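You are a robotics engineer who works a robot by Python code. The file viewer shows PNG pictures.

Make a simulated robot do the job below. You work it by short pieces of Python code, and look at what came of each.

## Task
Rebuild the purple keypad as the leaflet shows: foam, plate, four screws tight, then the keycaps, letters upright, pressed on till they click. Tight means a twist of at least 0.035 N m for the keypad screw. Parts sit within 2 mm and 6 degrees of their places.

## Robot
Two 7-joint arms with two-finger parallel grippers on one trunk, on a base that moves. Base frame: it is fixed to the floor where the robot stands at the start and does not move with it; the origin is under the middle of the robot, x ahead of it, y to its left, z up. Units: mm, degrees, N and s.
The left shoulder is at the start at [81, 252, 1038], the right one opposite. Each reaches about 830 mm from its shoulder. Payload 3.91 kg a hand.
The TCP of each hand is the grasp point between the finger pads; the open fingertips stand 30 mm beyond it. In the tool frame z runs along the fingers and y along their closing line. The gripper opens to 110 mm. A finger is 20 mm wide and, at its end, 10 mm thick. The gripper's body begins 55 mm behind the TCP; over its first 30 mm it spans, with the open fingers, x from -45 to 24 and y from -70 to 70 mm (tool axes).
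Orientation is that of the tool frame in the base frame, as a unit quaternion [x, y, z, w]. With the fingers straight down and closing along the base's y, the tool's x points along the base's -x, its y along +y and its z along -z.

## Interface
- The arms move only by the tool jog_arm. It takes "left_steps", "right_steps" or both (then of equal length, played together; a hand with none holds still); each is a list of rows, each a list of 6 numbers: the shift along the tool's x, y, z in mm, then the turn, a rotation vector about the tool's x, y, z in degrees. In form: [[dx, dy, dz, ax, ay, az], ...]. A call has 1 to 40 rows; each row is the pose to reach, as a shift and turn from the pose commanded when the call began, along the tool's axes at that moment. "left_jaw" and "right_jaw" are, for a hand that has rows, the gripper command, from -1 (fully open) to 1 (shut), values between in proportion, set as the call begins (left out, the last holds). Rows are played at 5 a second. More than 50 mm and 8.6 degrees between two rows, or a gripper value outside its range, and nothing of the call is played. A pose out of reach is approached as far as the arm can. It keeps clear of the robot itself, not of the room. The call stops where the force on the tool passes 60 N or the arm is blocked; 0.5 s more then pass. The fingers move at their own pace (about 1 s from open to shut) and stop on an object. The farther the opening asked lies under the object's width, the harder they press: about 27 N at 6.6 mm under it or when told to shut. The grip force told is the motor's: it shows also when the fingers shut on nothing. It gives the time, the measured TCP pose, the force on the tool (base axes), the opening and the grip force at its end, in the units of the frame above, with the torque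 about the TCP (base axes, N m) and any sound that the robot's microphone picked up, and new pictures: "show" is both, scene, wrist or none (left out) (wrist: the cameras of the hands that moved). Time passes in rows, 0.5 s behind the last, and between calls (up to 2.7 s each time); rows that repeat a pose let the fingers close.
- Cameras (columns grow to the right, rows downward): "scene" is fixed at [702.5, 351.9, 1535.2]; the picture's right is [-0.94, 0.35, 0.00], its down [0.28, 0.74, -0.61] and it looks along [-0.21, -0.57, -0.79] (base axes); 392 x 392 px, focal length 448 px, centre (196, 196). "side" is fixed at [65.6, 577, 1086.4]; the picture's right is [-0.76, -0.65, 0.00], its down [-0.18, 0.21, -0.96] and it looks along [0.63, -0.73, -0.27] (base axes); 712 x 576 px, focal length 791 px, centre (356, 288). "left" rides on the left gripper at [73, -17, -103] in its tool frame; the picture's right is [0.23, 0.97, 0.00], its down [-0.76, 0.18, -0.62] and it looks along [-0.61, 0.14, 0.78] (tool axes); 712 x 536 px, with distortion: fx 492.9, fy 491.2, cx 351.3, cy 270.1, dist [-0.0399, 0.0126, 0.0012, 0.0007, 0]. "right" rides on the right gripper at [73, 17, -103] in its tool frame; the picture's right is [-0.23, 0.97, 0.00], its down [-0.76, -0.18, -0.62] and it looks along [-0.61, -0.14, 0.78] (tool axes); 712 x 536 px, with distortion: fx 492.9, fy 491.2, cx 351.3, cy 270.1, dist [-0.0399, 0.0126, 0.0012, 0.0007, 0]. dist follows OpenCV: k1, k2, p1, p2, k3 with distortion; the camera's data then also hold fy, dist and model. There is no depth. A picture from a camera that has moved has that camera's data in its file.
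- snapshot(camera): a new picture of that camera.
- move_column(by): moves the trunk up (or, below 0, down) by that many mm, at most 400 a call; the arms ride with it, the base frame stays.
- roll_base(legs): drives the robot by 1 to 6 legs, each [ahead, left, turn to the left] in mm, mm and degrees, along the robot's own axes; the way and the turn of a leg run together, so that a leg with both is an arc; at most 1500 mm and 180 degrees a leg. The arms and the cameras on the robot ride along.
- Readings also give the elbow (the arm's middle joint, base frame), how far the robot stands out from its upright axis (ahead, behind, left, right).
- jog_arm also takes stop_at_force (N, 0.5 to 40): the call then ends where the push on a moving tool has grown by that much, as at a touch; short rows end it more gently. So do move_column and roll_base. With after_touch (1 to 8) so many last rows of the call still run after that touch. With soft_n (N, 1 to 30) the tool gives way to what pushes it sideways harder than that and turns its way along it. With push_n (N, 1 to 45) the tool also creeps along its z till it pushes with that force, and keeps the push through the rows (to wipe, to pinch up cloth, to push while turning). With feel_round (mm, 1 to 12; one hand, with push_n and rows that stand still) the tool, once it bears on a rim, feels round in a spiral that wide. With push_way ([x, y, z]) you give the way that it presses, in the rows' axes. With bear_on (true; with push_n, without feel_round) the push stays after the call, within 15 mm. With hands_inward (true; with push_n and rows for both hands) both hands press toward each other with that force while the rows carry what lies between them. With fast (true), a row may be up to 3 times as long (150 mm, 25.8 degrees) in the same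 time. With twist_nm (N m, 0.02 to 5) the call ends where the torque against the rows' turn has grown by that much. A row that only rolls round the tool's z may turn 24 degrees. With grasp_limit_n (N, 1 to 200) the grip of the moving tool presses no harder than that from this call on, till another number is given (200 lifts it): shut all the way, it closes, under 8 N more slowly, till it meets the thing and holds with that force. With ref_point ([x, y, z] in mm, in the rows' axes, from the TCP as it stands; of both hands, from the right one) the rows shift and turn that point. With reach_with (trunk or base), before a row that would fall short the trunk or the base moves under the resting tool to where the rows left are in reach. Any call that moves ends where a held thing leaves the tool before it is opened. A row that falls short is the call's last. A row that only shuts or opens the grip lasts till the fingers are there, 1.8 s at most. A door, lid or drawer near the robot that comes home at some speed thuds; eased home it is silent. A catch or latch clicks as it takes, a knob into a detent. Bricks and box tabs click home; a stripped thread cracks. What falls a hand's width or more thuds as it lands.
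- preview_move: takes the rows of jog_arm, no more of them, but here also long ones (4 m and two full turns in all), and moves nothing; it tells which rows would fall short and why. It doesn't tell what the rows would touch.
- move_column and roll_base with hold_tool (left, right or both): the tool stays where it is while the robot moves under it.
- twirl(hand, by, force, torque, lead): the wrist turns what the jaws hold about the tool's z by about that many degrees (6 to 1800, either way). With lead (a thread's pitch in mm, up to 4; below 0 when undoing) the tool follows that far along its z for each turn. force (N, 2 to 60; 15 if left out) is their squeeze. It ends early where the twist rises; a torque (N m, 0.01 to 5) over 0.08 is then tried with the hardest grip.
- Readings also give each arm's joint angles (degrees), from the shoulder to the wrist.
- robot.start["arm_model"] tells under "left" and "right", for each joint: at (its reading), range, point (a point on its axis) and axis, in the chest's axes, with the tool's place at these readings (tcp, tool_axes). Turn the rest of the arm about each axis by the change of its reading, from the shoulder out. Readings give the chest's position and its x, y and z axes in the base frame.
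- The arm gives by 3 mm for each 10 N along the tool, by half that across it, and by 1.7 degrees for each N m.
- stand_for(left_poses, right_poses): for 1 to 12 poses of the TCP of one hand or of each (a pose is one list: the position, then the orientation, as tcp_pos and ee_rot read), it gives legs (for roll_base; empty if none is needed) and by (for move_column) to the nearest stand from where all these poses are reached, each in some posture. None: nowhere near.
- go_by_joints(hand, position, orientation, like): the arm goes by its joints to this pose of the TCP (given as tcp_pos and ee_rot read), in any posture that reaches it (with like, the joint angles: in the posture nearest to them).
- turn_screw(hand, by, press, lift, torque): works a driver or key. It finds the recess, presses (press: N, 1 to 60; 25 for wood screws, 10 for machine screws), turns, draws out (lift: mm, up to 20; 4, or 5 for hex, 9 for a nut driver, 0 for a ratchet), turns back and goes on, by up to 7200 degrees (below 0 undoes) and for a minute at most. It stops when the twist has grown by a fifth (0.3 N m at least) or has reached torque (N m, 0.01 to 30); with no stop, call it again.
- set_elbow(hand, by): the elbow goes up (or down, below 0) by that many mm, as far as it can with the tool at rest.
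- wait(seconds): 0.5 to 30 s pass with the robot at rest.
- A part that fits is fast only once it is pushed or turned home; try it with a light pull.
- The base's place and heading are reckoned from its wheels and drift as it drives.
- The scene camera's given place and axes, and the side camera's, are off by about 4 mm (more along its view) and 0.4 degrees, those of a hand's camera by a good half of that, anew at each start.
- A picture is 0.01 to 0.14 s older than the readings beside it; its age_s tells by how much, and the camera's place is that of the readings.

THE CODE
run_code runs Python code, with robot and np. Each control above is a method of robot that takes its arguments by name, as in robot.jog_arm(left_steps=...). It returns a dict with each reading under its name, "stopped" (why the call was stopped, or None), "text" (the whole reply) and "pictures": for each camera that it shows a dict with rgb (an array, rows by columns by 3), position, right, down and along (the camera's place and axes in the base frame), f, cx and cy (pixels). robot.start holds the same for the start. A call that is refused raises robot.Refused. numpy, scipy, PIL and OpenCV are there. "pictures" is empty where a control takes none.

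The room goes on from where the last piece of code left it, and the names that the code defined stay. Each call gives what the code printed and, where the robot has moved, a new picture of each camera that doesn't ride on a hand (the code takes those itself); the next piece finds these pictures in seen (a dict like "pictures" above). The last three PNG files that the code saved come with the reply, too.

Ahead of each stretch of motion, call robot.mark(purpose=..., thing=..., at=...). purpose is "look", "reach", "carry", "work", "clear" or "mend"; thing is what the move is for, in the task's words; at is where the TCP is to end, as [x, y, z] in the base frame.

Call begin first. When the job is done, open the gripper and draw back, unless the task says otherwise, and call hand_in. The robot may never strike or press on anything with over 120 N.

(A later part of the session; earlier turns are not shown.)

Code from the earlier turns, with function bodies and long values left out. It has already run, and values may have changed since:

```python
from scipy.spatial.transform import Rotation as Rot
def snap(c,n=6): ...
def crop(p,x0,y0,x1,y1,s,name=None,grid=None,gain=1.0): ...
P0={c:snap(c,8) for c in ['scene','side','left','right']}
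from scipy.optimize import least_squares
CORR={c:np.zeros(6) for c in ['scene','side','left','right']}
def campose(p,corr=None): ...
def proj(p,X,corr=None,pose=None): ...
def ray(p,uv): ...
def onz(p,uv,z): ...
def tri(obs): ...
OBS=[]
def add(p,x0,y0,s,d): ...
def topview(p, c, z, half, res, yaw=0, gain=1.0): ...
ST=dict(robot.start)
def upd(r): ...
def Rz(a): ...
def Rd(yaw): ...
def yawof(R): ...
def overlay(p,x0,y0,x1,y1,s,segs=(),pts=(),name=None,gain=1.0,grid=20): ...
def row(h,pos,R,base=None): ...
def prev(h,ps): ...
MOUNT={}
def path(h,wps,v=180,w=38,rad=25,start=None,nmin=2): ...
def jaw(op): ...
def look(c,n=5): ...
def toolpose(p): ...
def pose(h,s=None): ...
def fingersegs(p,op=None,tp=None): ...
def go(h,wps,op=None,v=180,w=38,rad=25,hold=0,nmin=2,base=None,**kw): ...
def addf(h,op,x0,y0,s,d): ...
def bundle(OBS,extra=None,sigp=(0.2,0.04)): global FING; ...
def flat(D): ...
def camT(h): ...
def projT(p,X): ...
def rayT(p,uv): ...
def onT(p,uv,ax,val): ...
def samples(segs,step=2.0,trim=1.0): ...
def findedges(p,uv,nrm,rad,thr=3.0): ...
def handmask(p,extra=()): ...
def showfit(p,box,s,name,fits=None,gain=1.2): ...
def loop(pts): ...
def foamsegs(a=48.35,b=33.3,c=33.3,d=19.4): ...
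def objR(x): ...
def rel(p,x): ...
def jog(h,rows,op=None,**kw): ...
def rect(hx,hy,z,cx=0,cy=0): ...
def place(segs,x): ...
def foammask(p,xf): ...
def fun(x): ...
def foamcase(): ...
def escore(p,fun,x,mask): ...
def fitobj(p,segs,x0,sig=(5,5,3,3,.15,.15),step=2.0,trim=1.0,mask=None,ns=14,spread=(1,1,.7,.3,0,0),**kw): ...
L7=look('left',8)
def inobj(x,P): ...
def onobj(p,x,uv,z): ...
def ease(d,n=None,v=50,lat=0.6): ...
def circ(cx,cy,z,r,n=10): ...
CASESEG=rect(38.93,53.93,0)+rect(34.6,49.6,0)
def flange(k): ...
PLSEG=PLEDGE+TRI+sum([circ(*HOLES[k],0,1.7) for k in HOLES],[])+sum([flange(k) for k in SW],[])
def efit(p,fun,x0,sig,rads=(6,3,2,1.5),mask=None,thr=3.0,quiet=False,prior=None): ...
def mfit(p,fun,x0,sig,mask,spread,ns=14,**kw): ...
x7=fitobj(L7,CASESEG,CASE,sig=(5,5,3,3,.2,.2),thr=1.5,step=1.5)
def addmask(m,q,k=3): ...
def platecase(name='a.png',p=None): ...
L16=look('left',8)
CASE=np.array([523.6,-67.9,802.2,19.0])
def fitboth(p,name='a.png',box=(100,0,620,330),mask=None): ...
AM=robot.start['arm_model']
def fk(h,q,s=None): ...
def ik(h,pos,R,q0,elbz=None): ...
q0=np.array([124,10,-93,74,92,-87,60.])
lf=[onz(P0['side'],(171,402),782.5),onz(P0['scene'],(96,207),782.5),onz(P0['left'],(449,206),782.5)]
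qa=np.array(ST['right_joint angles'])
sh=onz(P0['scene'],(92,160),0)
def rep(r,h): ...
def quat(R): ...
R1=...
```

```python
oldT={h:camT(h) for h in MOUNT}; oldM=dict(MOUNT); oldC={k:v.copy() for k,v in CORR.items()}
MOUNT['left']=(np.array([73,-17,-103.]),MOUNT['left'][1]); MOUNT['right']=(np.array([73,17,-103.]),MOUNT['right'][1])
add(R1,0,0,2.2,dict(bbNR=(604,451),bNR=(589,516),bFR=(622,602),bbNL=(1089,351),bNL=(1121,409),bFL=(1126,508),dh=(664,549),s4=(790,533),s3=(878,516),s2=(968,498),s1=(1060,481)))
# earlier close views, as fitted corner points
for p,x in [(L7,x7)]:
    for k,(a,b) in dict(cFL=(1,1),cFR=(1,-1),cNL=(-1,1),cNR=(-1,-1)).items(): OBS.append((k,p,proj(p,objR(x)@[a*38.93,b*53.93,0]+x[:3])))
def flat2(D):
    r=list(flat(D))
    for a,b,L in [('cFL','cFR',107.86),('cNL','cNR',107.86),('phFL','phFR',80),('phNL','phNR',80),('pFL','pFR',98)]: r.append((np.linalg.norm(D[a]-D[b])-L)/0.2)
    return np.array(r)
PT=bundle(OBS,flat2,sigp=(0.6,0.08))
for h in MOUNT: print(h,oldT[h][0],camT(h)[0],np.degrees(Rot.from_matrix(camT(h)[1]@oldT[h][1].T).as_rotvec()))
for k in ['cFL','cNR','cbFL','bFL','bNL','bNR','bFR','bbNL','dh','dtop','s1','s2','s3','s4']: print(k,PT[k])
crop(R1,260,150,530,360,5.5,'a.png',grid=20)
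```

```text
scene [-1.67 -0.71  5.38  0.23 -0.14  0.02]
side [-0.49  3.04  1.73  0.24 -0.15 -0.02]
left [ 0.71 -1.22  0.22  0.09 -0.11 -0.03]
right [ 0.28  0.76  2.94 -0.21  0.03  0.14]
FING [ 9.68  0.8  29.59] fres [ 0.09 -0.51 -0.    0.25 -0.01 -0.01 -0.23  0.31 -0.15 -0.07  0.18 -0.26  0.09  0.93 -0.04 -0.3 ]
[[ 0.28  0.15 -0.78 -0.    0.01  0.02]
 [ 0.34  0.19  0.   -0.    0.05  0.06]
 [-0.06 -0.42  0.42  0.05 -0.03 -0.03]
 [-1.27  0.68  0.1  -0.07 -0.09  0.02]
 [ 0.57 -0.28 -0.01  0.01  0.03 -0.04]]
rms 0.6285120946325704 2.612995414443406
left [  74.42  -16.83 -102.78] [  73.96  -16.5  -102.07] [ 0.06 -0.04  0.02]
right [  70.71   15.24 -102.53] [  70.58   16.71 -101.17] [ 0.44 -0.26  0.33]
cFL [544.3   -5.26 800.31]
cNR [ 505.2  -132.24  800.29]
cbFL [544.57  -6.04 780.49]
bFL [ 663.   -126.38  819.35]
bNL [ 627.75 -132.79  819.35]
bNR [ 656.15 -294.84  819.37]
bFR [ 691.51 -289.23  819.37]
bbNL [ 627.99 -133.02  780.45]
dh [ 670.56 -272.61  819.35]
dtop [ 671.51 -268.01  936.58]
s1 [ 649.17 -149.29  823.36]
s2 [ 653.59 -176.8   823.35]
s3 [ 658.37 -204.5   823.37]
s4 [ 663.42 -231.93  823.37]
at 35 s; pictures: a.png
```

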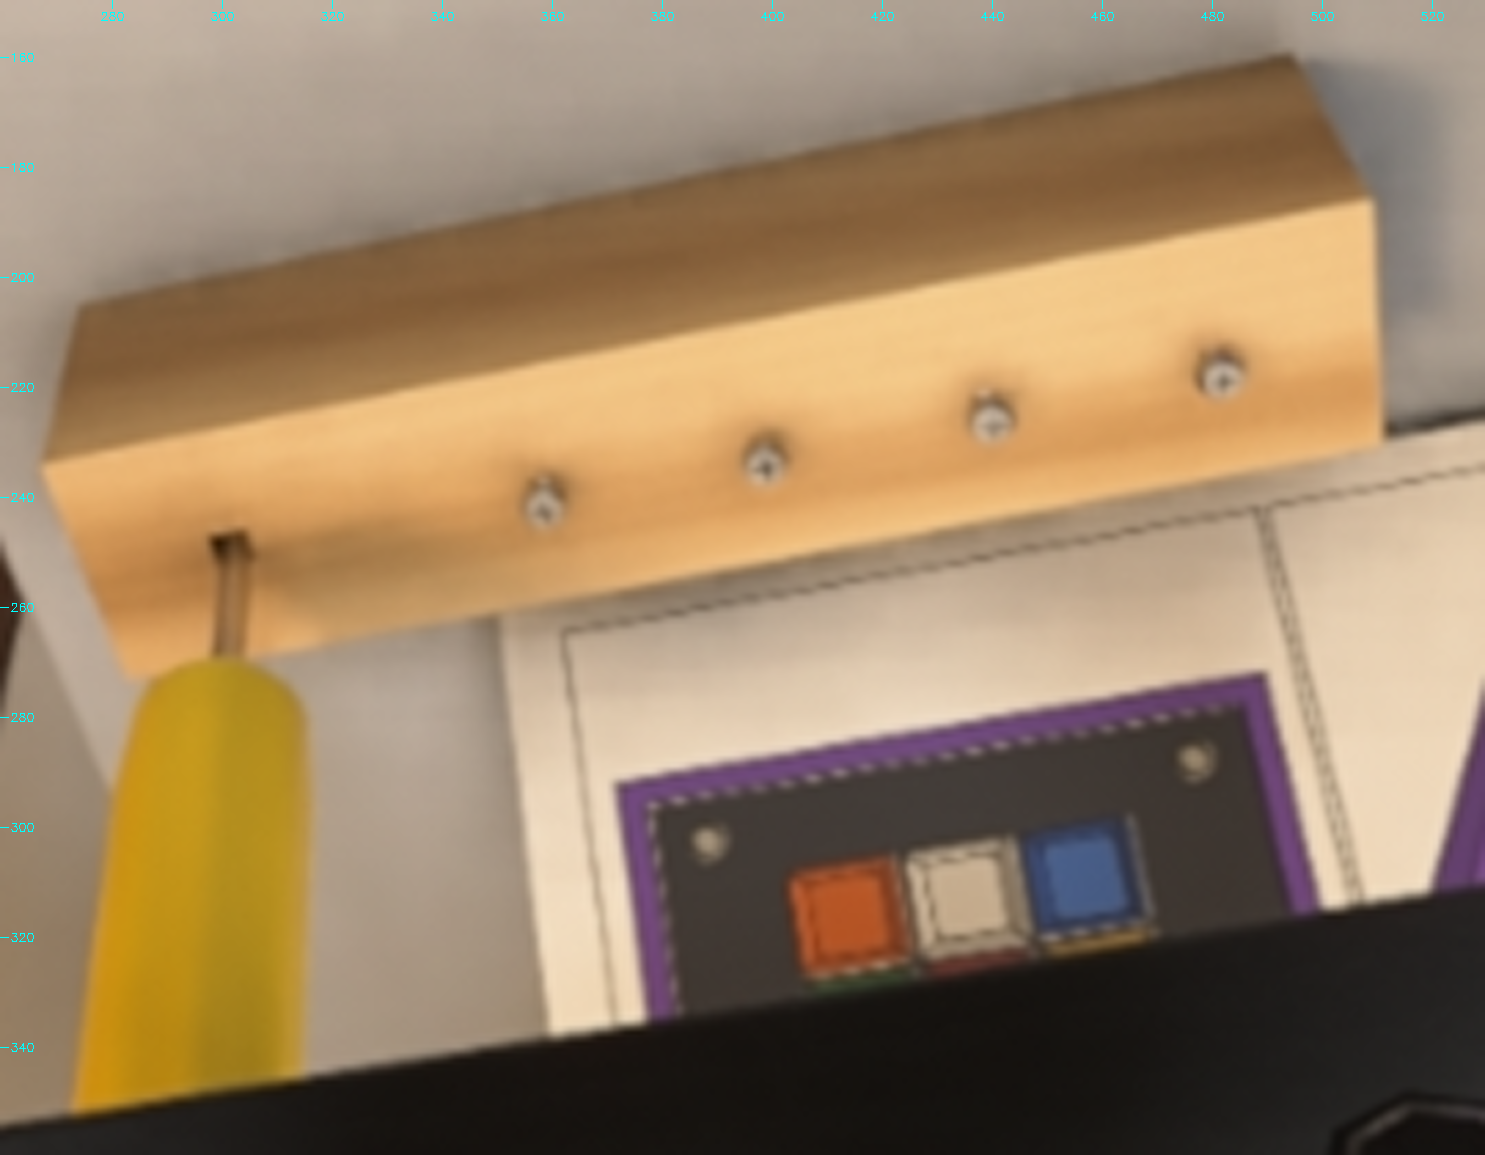

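```python
def setcamT(h,pos,R):
    m,mR=MOUNT[h]; CORR[h]=np.r_[mR.T@(pos-m),np.degrees(Rot.from_matrix(mR.T@R).as_rotvec())]
setcamT('left',*oldT['left']); print(CORR['left'])
s=PT['s1']
rows=[row('right',p,R) for p,R in path('right',[(s[0],s[1],925,100),(s[0],s[1],866,100)],150,38,30)]
print(robot.preview_move(right_steps=rows)['text'])
robot.mark(purpose='reach',thing='screw',at=[s[0],s[1],851])
r=go('right',[(s[0],s[1],925,100),(s[0],s[1],866,100)],op=18,v=150,rad=30)
R2=look('right',8); crop(R2,200,0,520,340,4.5,'a.png',grid=20)
S=look('side'); crop(S,340,240,470,340,10,'b.png',grid=10,gain=1.3)
```

```text
[ 0.49 -1.19 -0.66  0.12 -0.05 -0.01]
every row is in reach
t=38.2 right cam-pos [ 651.53 -149.76  867.28] read [653.2, -150.8, 867.4] yaw 100.08 tilt [-0.07 -0.39] F [0.0, 0.3, 0.5] T [-0.02, 0.0, 0.0] op 17.4 gf 0.0 q [125.2, 19.4, -89.0, 61.6, 90.2, -92.2, -57.6]
   | right joints allow a turn about the tool's z of: [230.0, -110.0]
at 38 s; pictures: scene, side, a.png, b.png
```

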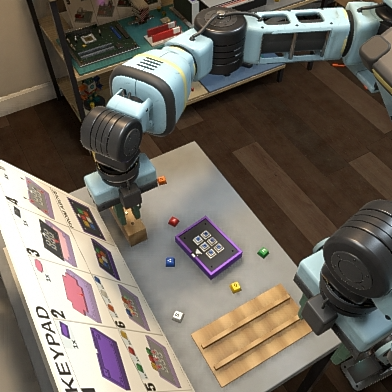

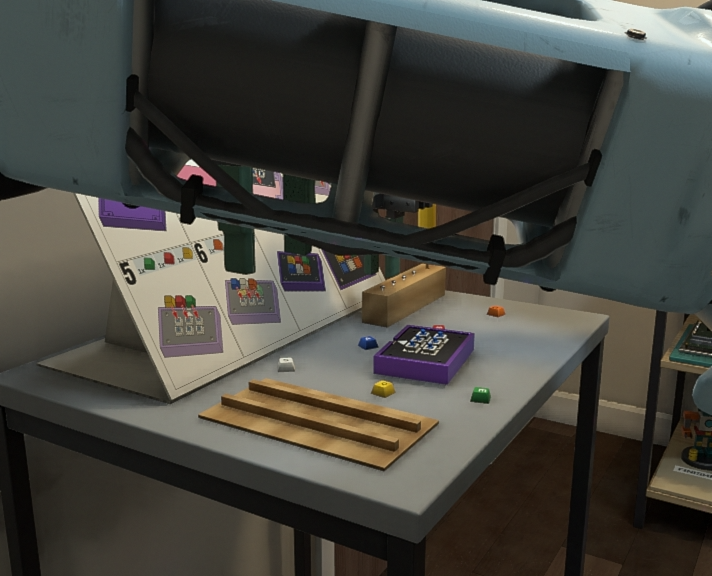

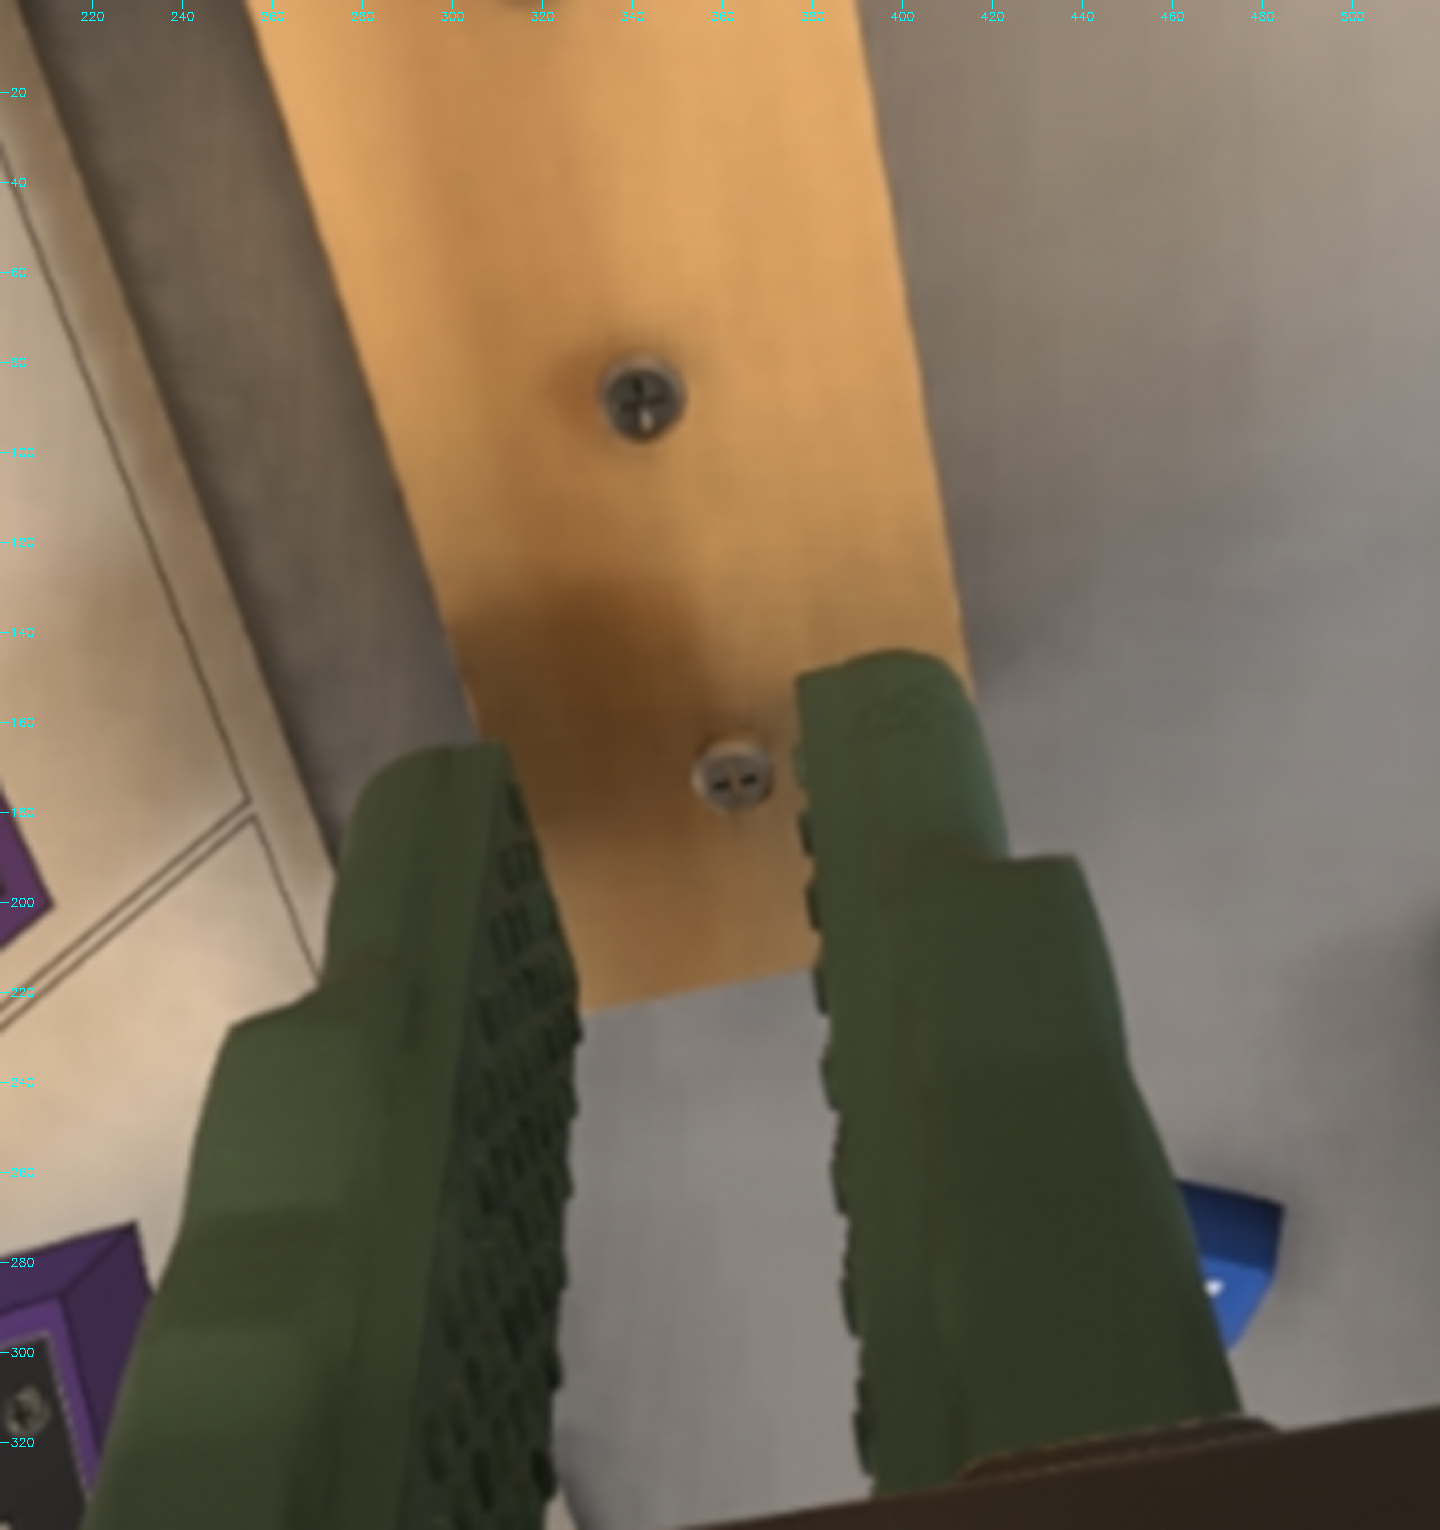

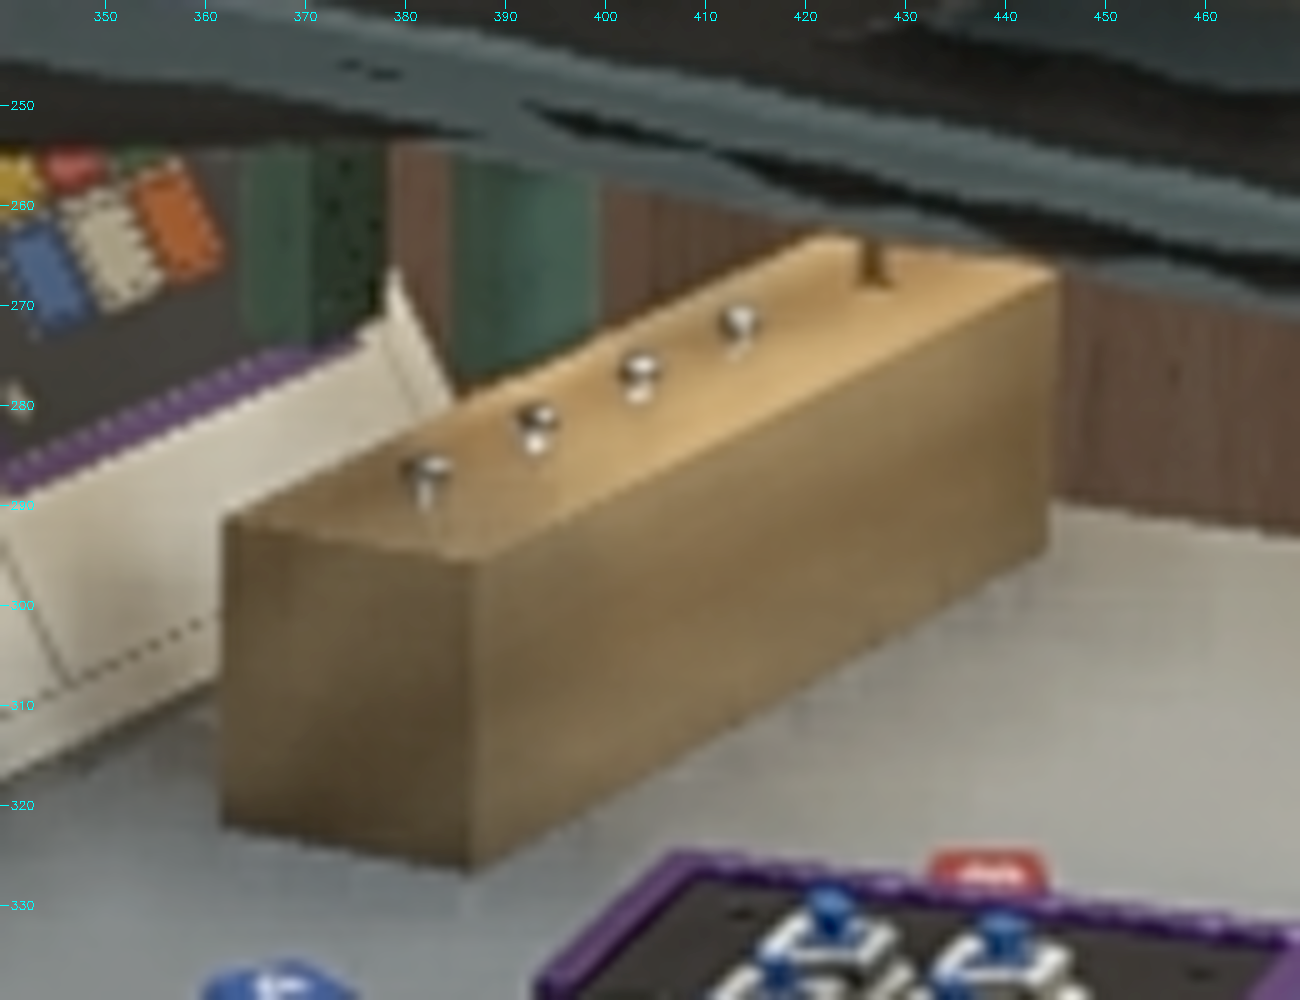

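```python
bc=np.mean([PT[k] for k in ['bFL','bNL','bNR','bFR']],axis=0); v=PT['bFL']+PT['bNL']-PT['bFR']-PT['bNR']; BL=np.linalg.norm(v)/4
BLOCK=np.r_[bc,np.degrees(np.arctan2(-v[0],v[1]))]; print(BLOCK,BL,[inobj(BLOCK,PT[k]) for k in ['s1','s2','s3','s4','dh','dtop']])
BLSEG=rect(18,BL,0)
xb=fitobj(R2,BLSEG,BLOCK,thr=2,sig=(5,5,3,3,.15,.15)); print(rel(R2,xb))
t,R=toolpose(R2)
for uv in [(200+735/4.5,781/4.5),(200+643/4.5,403/4.5)]:
    for z in (4,5,6):
        q=onobj(R2,xb,uv,z); print(z,q,'tool',R.T@(objR(xb)@q+xb[:3]-t))
overlay(R2,200,0,520,340,4.5,fingersegs(R2)+place(BLSEG,xb),name='a.png',gain=1.4)
overlay(S,340,240,470,340,10,fingersegs(R2),[PT[k]+[0,0,z] for k in ['s1','s2'] for z in(-4,0)],name='b.png',gain=1.3,grid=10)
```

```text
[ 659.6  -210.81  819.36    9.93] 82.4621904179315 [array([ 0.34, 62.4 ,  4.  ]), array([-0.05, 34.54,  3.98]), array([-0.12,  6.43,  4.01]), array([  0.11, -21.46,   4.01]), array([  0.13, -62.76,  -0.02]), array([  1.86, -58.39, 117.22])]
fit [ 658.55 -208.19  818.48    9.94    0.01    0.  ] score 6.58 n 53 of 200 med err 0.09
[ 58.43   3.19  49.19 -90.14]
4 [ 0.08 63.    4.  ] tool [-4.54  2.97 44.77]
5 [-0.01 62.49  5.  ] tool [-4.02  3.06 43.78]
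6 [-0.1  61.99  6.  ] tool [-3.51  3.16 42.78]
4 [ 0.03 34.69  4.  ] tool [23.78  3.08 44.96]
5 [-0.06 34.37  5.  ] tool [24.09  3.17 43.96]
6 [-0.15 34.06  6.  ] tool [24.41  3.27 42.97]
at 38 s; pictures: a.png, b.png
```

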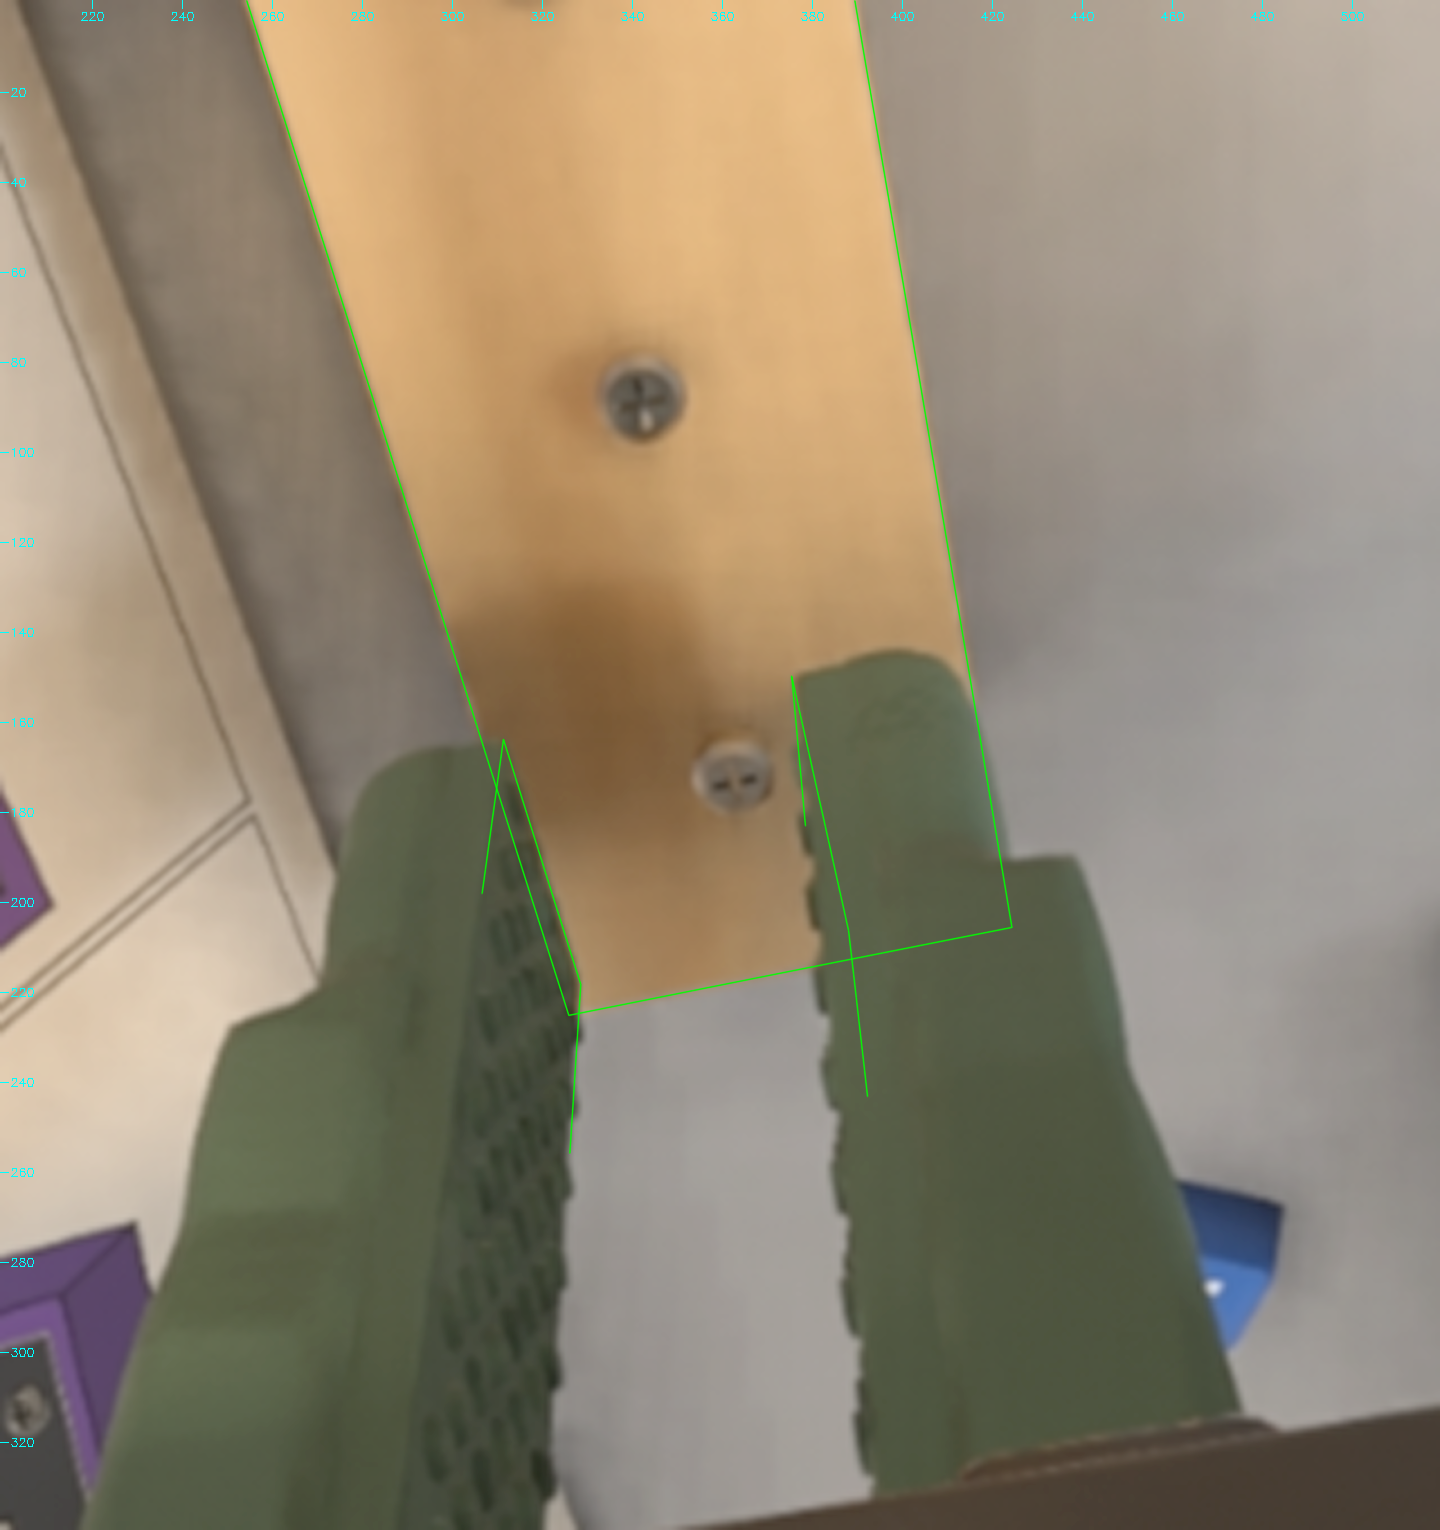

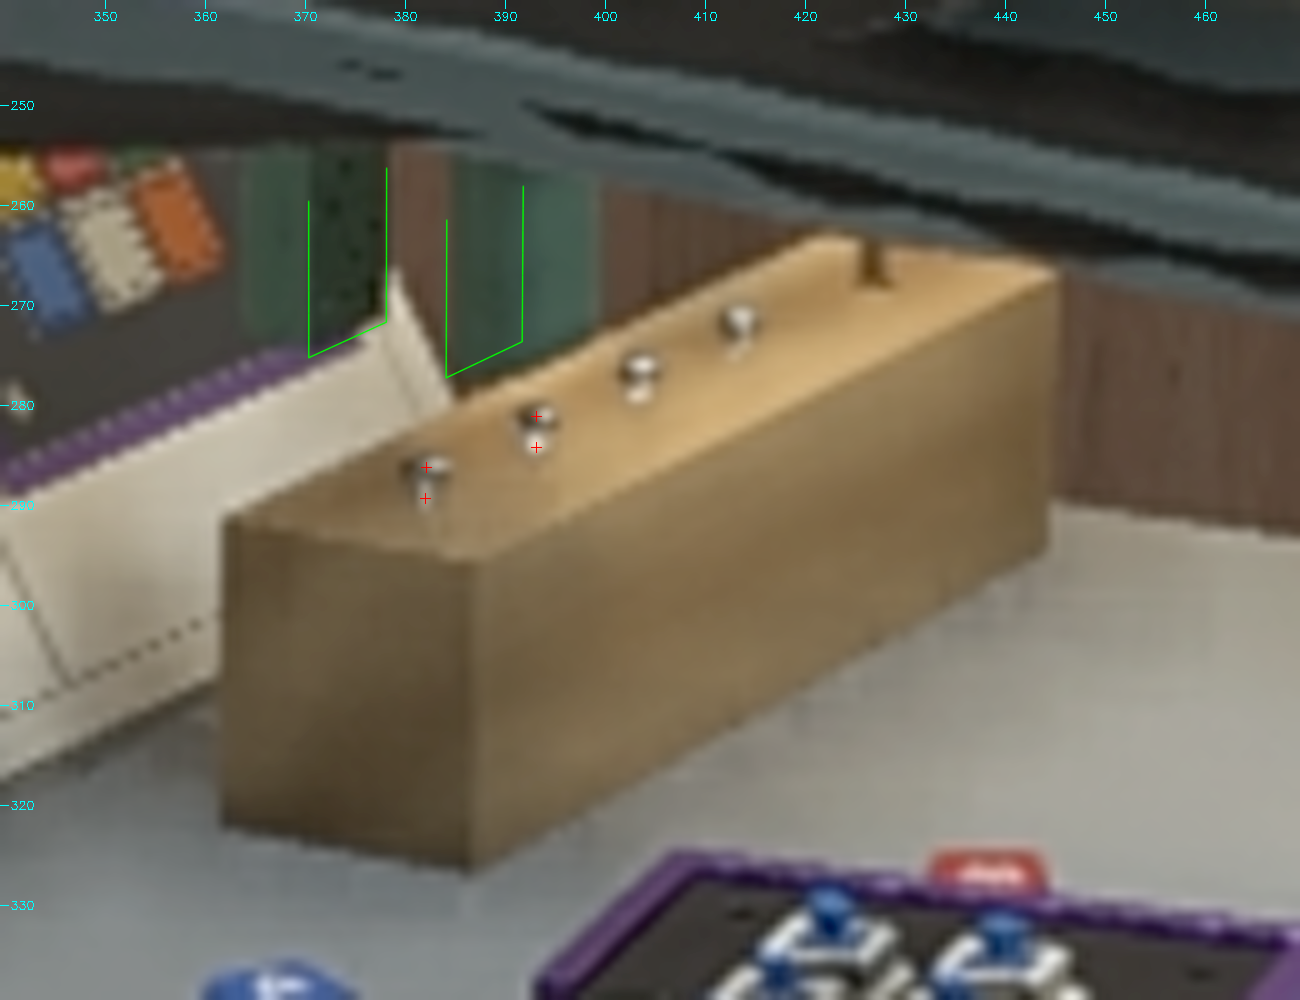

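```python
def rotto(h,yaw,p=None):
    t,R=pose(h) if p is None else toolpose(p); return np.degrees(Rot.from_matrix(R.T@Rd(yaw)).as_rotvec())
rv=rotto('right',100,R2)*0.7; print(rv)
r=jog('right',ease([-4.0,3.06,17.3,*rv],v=35))
SCREW={'s1':(0,62.5),'s2':(0,34.5),'s3':(0,6.5),'s4':(0,-21.5)}
def blocklook(k,name='a.png'):
    p=look('right',8); xb=fitobj(p,BLSEG,BLOCK+[-.5,1.3,-.4,0],thr=2,sig=(5,5,3,3,.15,.15),rads=(9,5,3,1.5),spread=(1,1.5,.7,.2,0,0),ns=8); t,R=toolpose(p)
    q=objR(xb)@np.r_[SCREW[k],5]+xb[:3]; print('head top in tool',R.T@(q-t))
    overlay(p,240,60,480,300,5,fingersegs(p)+place(BLSEG,xb),[objR(xb)@np.r_[v,5]+xb[:3] for v in SCREW.values()],name=name,gain=1.5); return p,R.T@(q-t)
R3,d=blocklook('s1')
S=look('side'); crop(S,350,255,420,310,16,'b.png',grid=10,gain=1.3)
```

```text
[ 0.1  -0.26  0.06]
t=39.4 right cam-pos [ 645.36 -147.23  848.83] read [646.9, -147.2, 849.8] yaw 100.04 tilt [0.19 0.02] F [1.2, 0.4, 1.6] T [-0.02, 0.01, 0.0] op 17.5 gf 0.1 q [123.4, 20.1, -89.0, 63.9, 89.2, -90.4, -56.1]
   | right joints allow a turn about the tool's z of: [220.0, -110.0]
fit [ 657.71 -209.82  817.58    9.95   -0.      0.  ] score 6.50 n 48 of 200 med err 0.09
head top in tool [ 1.29 -1.26 26.26]
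at 39 s; pictures: scene, side, a.png, b.png
```

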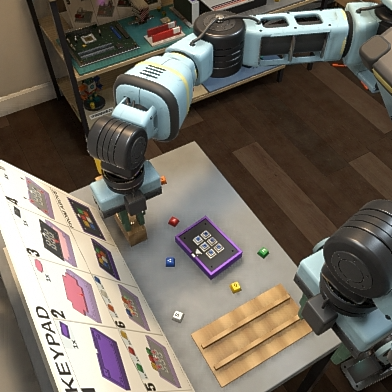

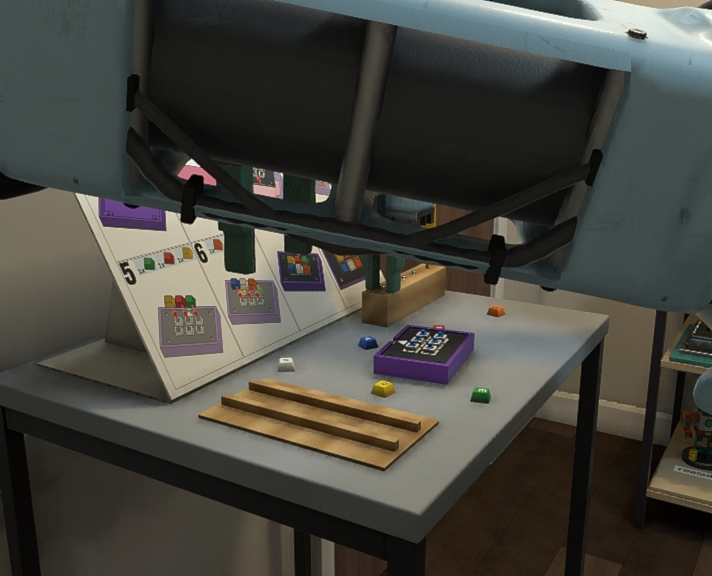

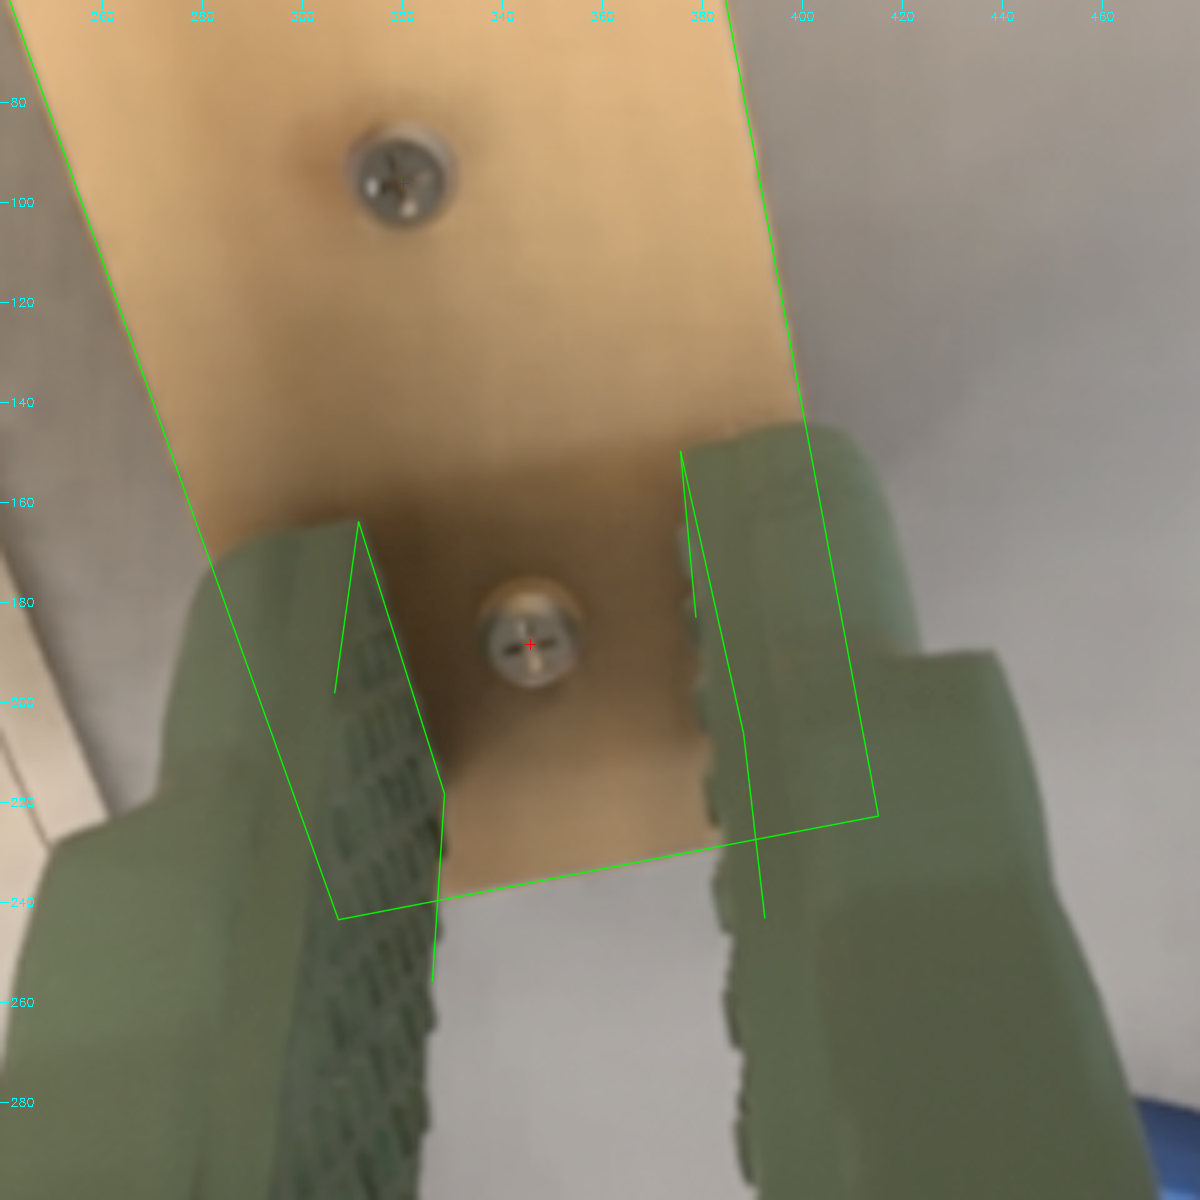

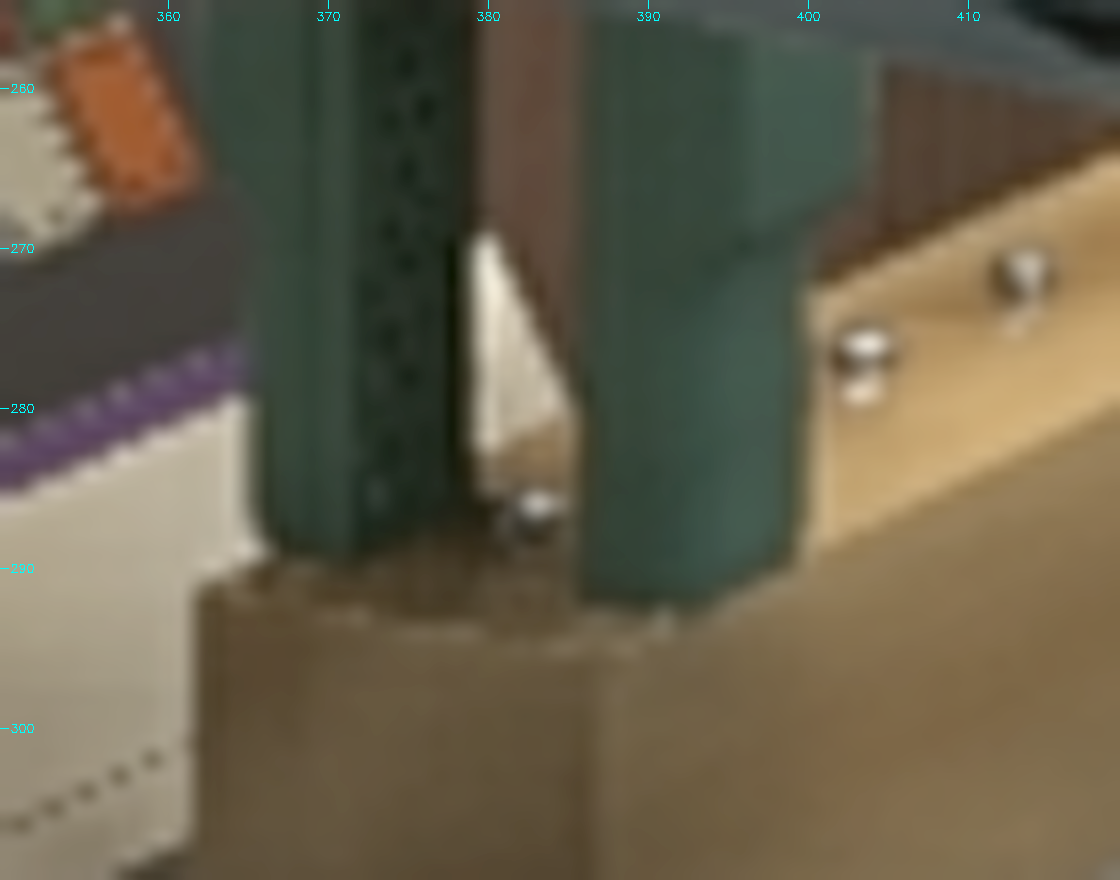

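```python
r=jog('right',[[.35,-.33,0,0,0,0],[.7,-.66,0,0,0,0],[1.0,-1.0,0,0,0,0]],op=13)
R4,d=blocklook('s1')
```

```text
t=40.7 right cam-pos [ 646.93 -148.07  850.03] read [648.8, -150.1, 850.8] yaw 99.88 tilt [0.17 0.17] F [-0.5, 0.4, 0.4] T [-0.01, 0.0, -0.02] op 12.9 gf 0.0 q [123.3, 20.1, -88.9, 63.4, 89.2, -90.5, -56.5]
   | right joints allow a turn about the tool's z of: [230.0, -110.0]
fit [ 657.68 -208.48  818.64    9.88    0.      0.  ] score 6.55 n 30 of 200 med err 0.43
head top in tool [-1.07 -0.14 26.39]
at 41 s; pictures: scene, side, a.png
```

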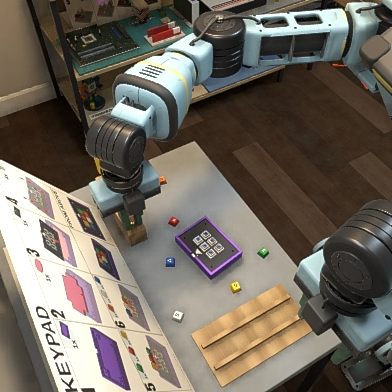

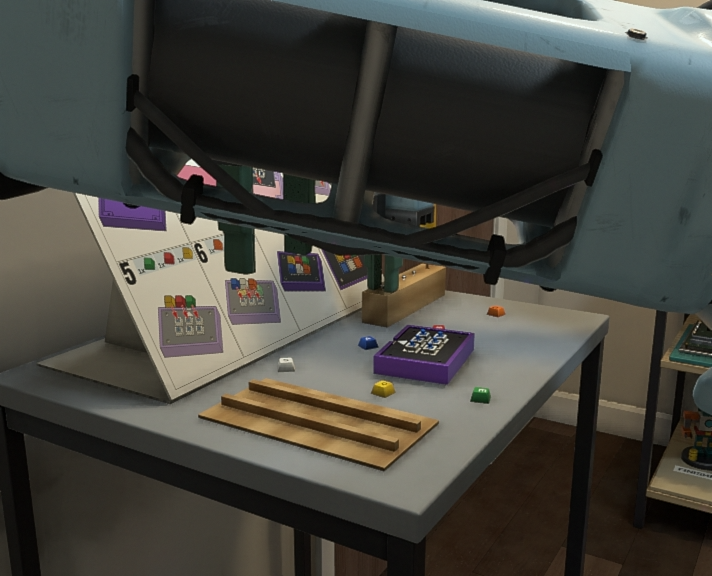

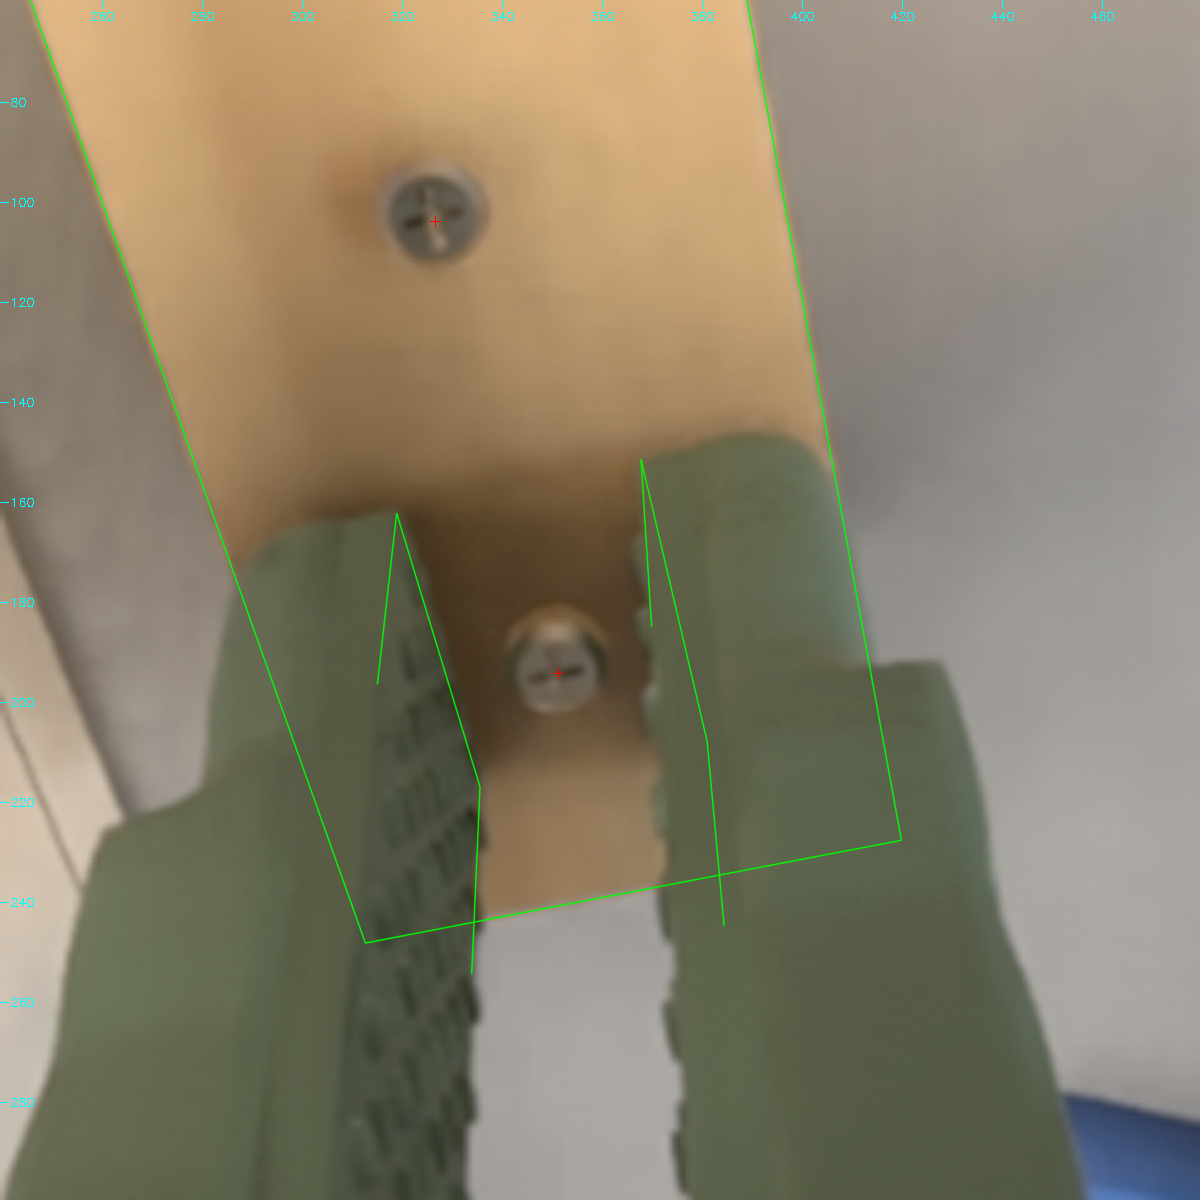

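```python
r=jog('right',[[0,0,0,0,0,0]],op=0,grasp_limit_n=20)
R5,d=blocklook('s1')
```

```text
t=41.7 right cam-pos [ 646.82 -147.88  850.02] read [648.7, -149.9, 850.8] yaw 99.91 tilt [0.18 0.16] F [-0.3, -1.0, -0.6] T [0.02, 0.01, -0.02] op 4.8 gf 17.1 q [123.3, 20.1, -88.9, 63.5, 89.2, -90.5, -56.5]
   | right_mean force: [-0.17, -0.19, 0.03]
   | right joints allow a turn about the tool's z of: [230.0, -110.0]
fit [ 657.78 -209.74  818.69    9.82    0.01    0.  ] score 6.20 n 50 of 200 med err 0.09
head top in tool [ 0.38 -0.16 26.32]
at 42 s; pictures: scene, side, a.png
```

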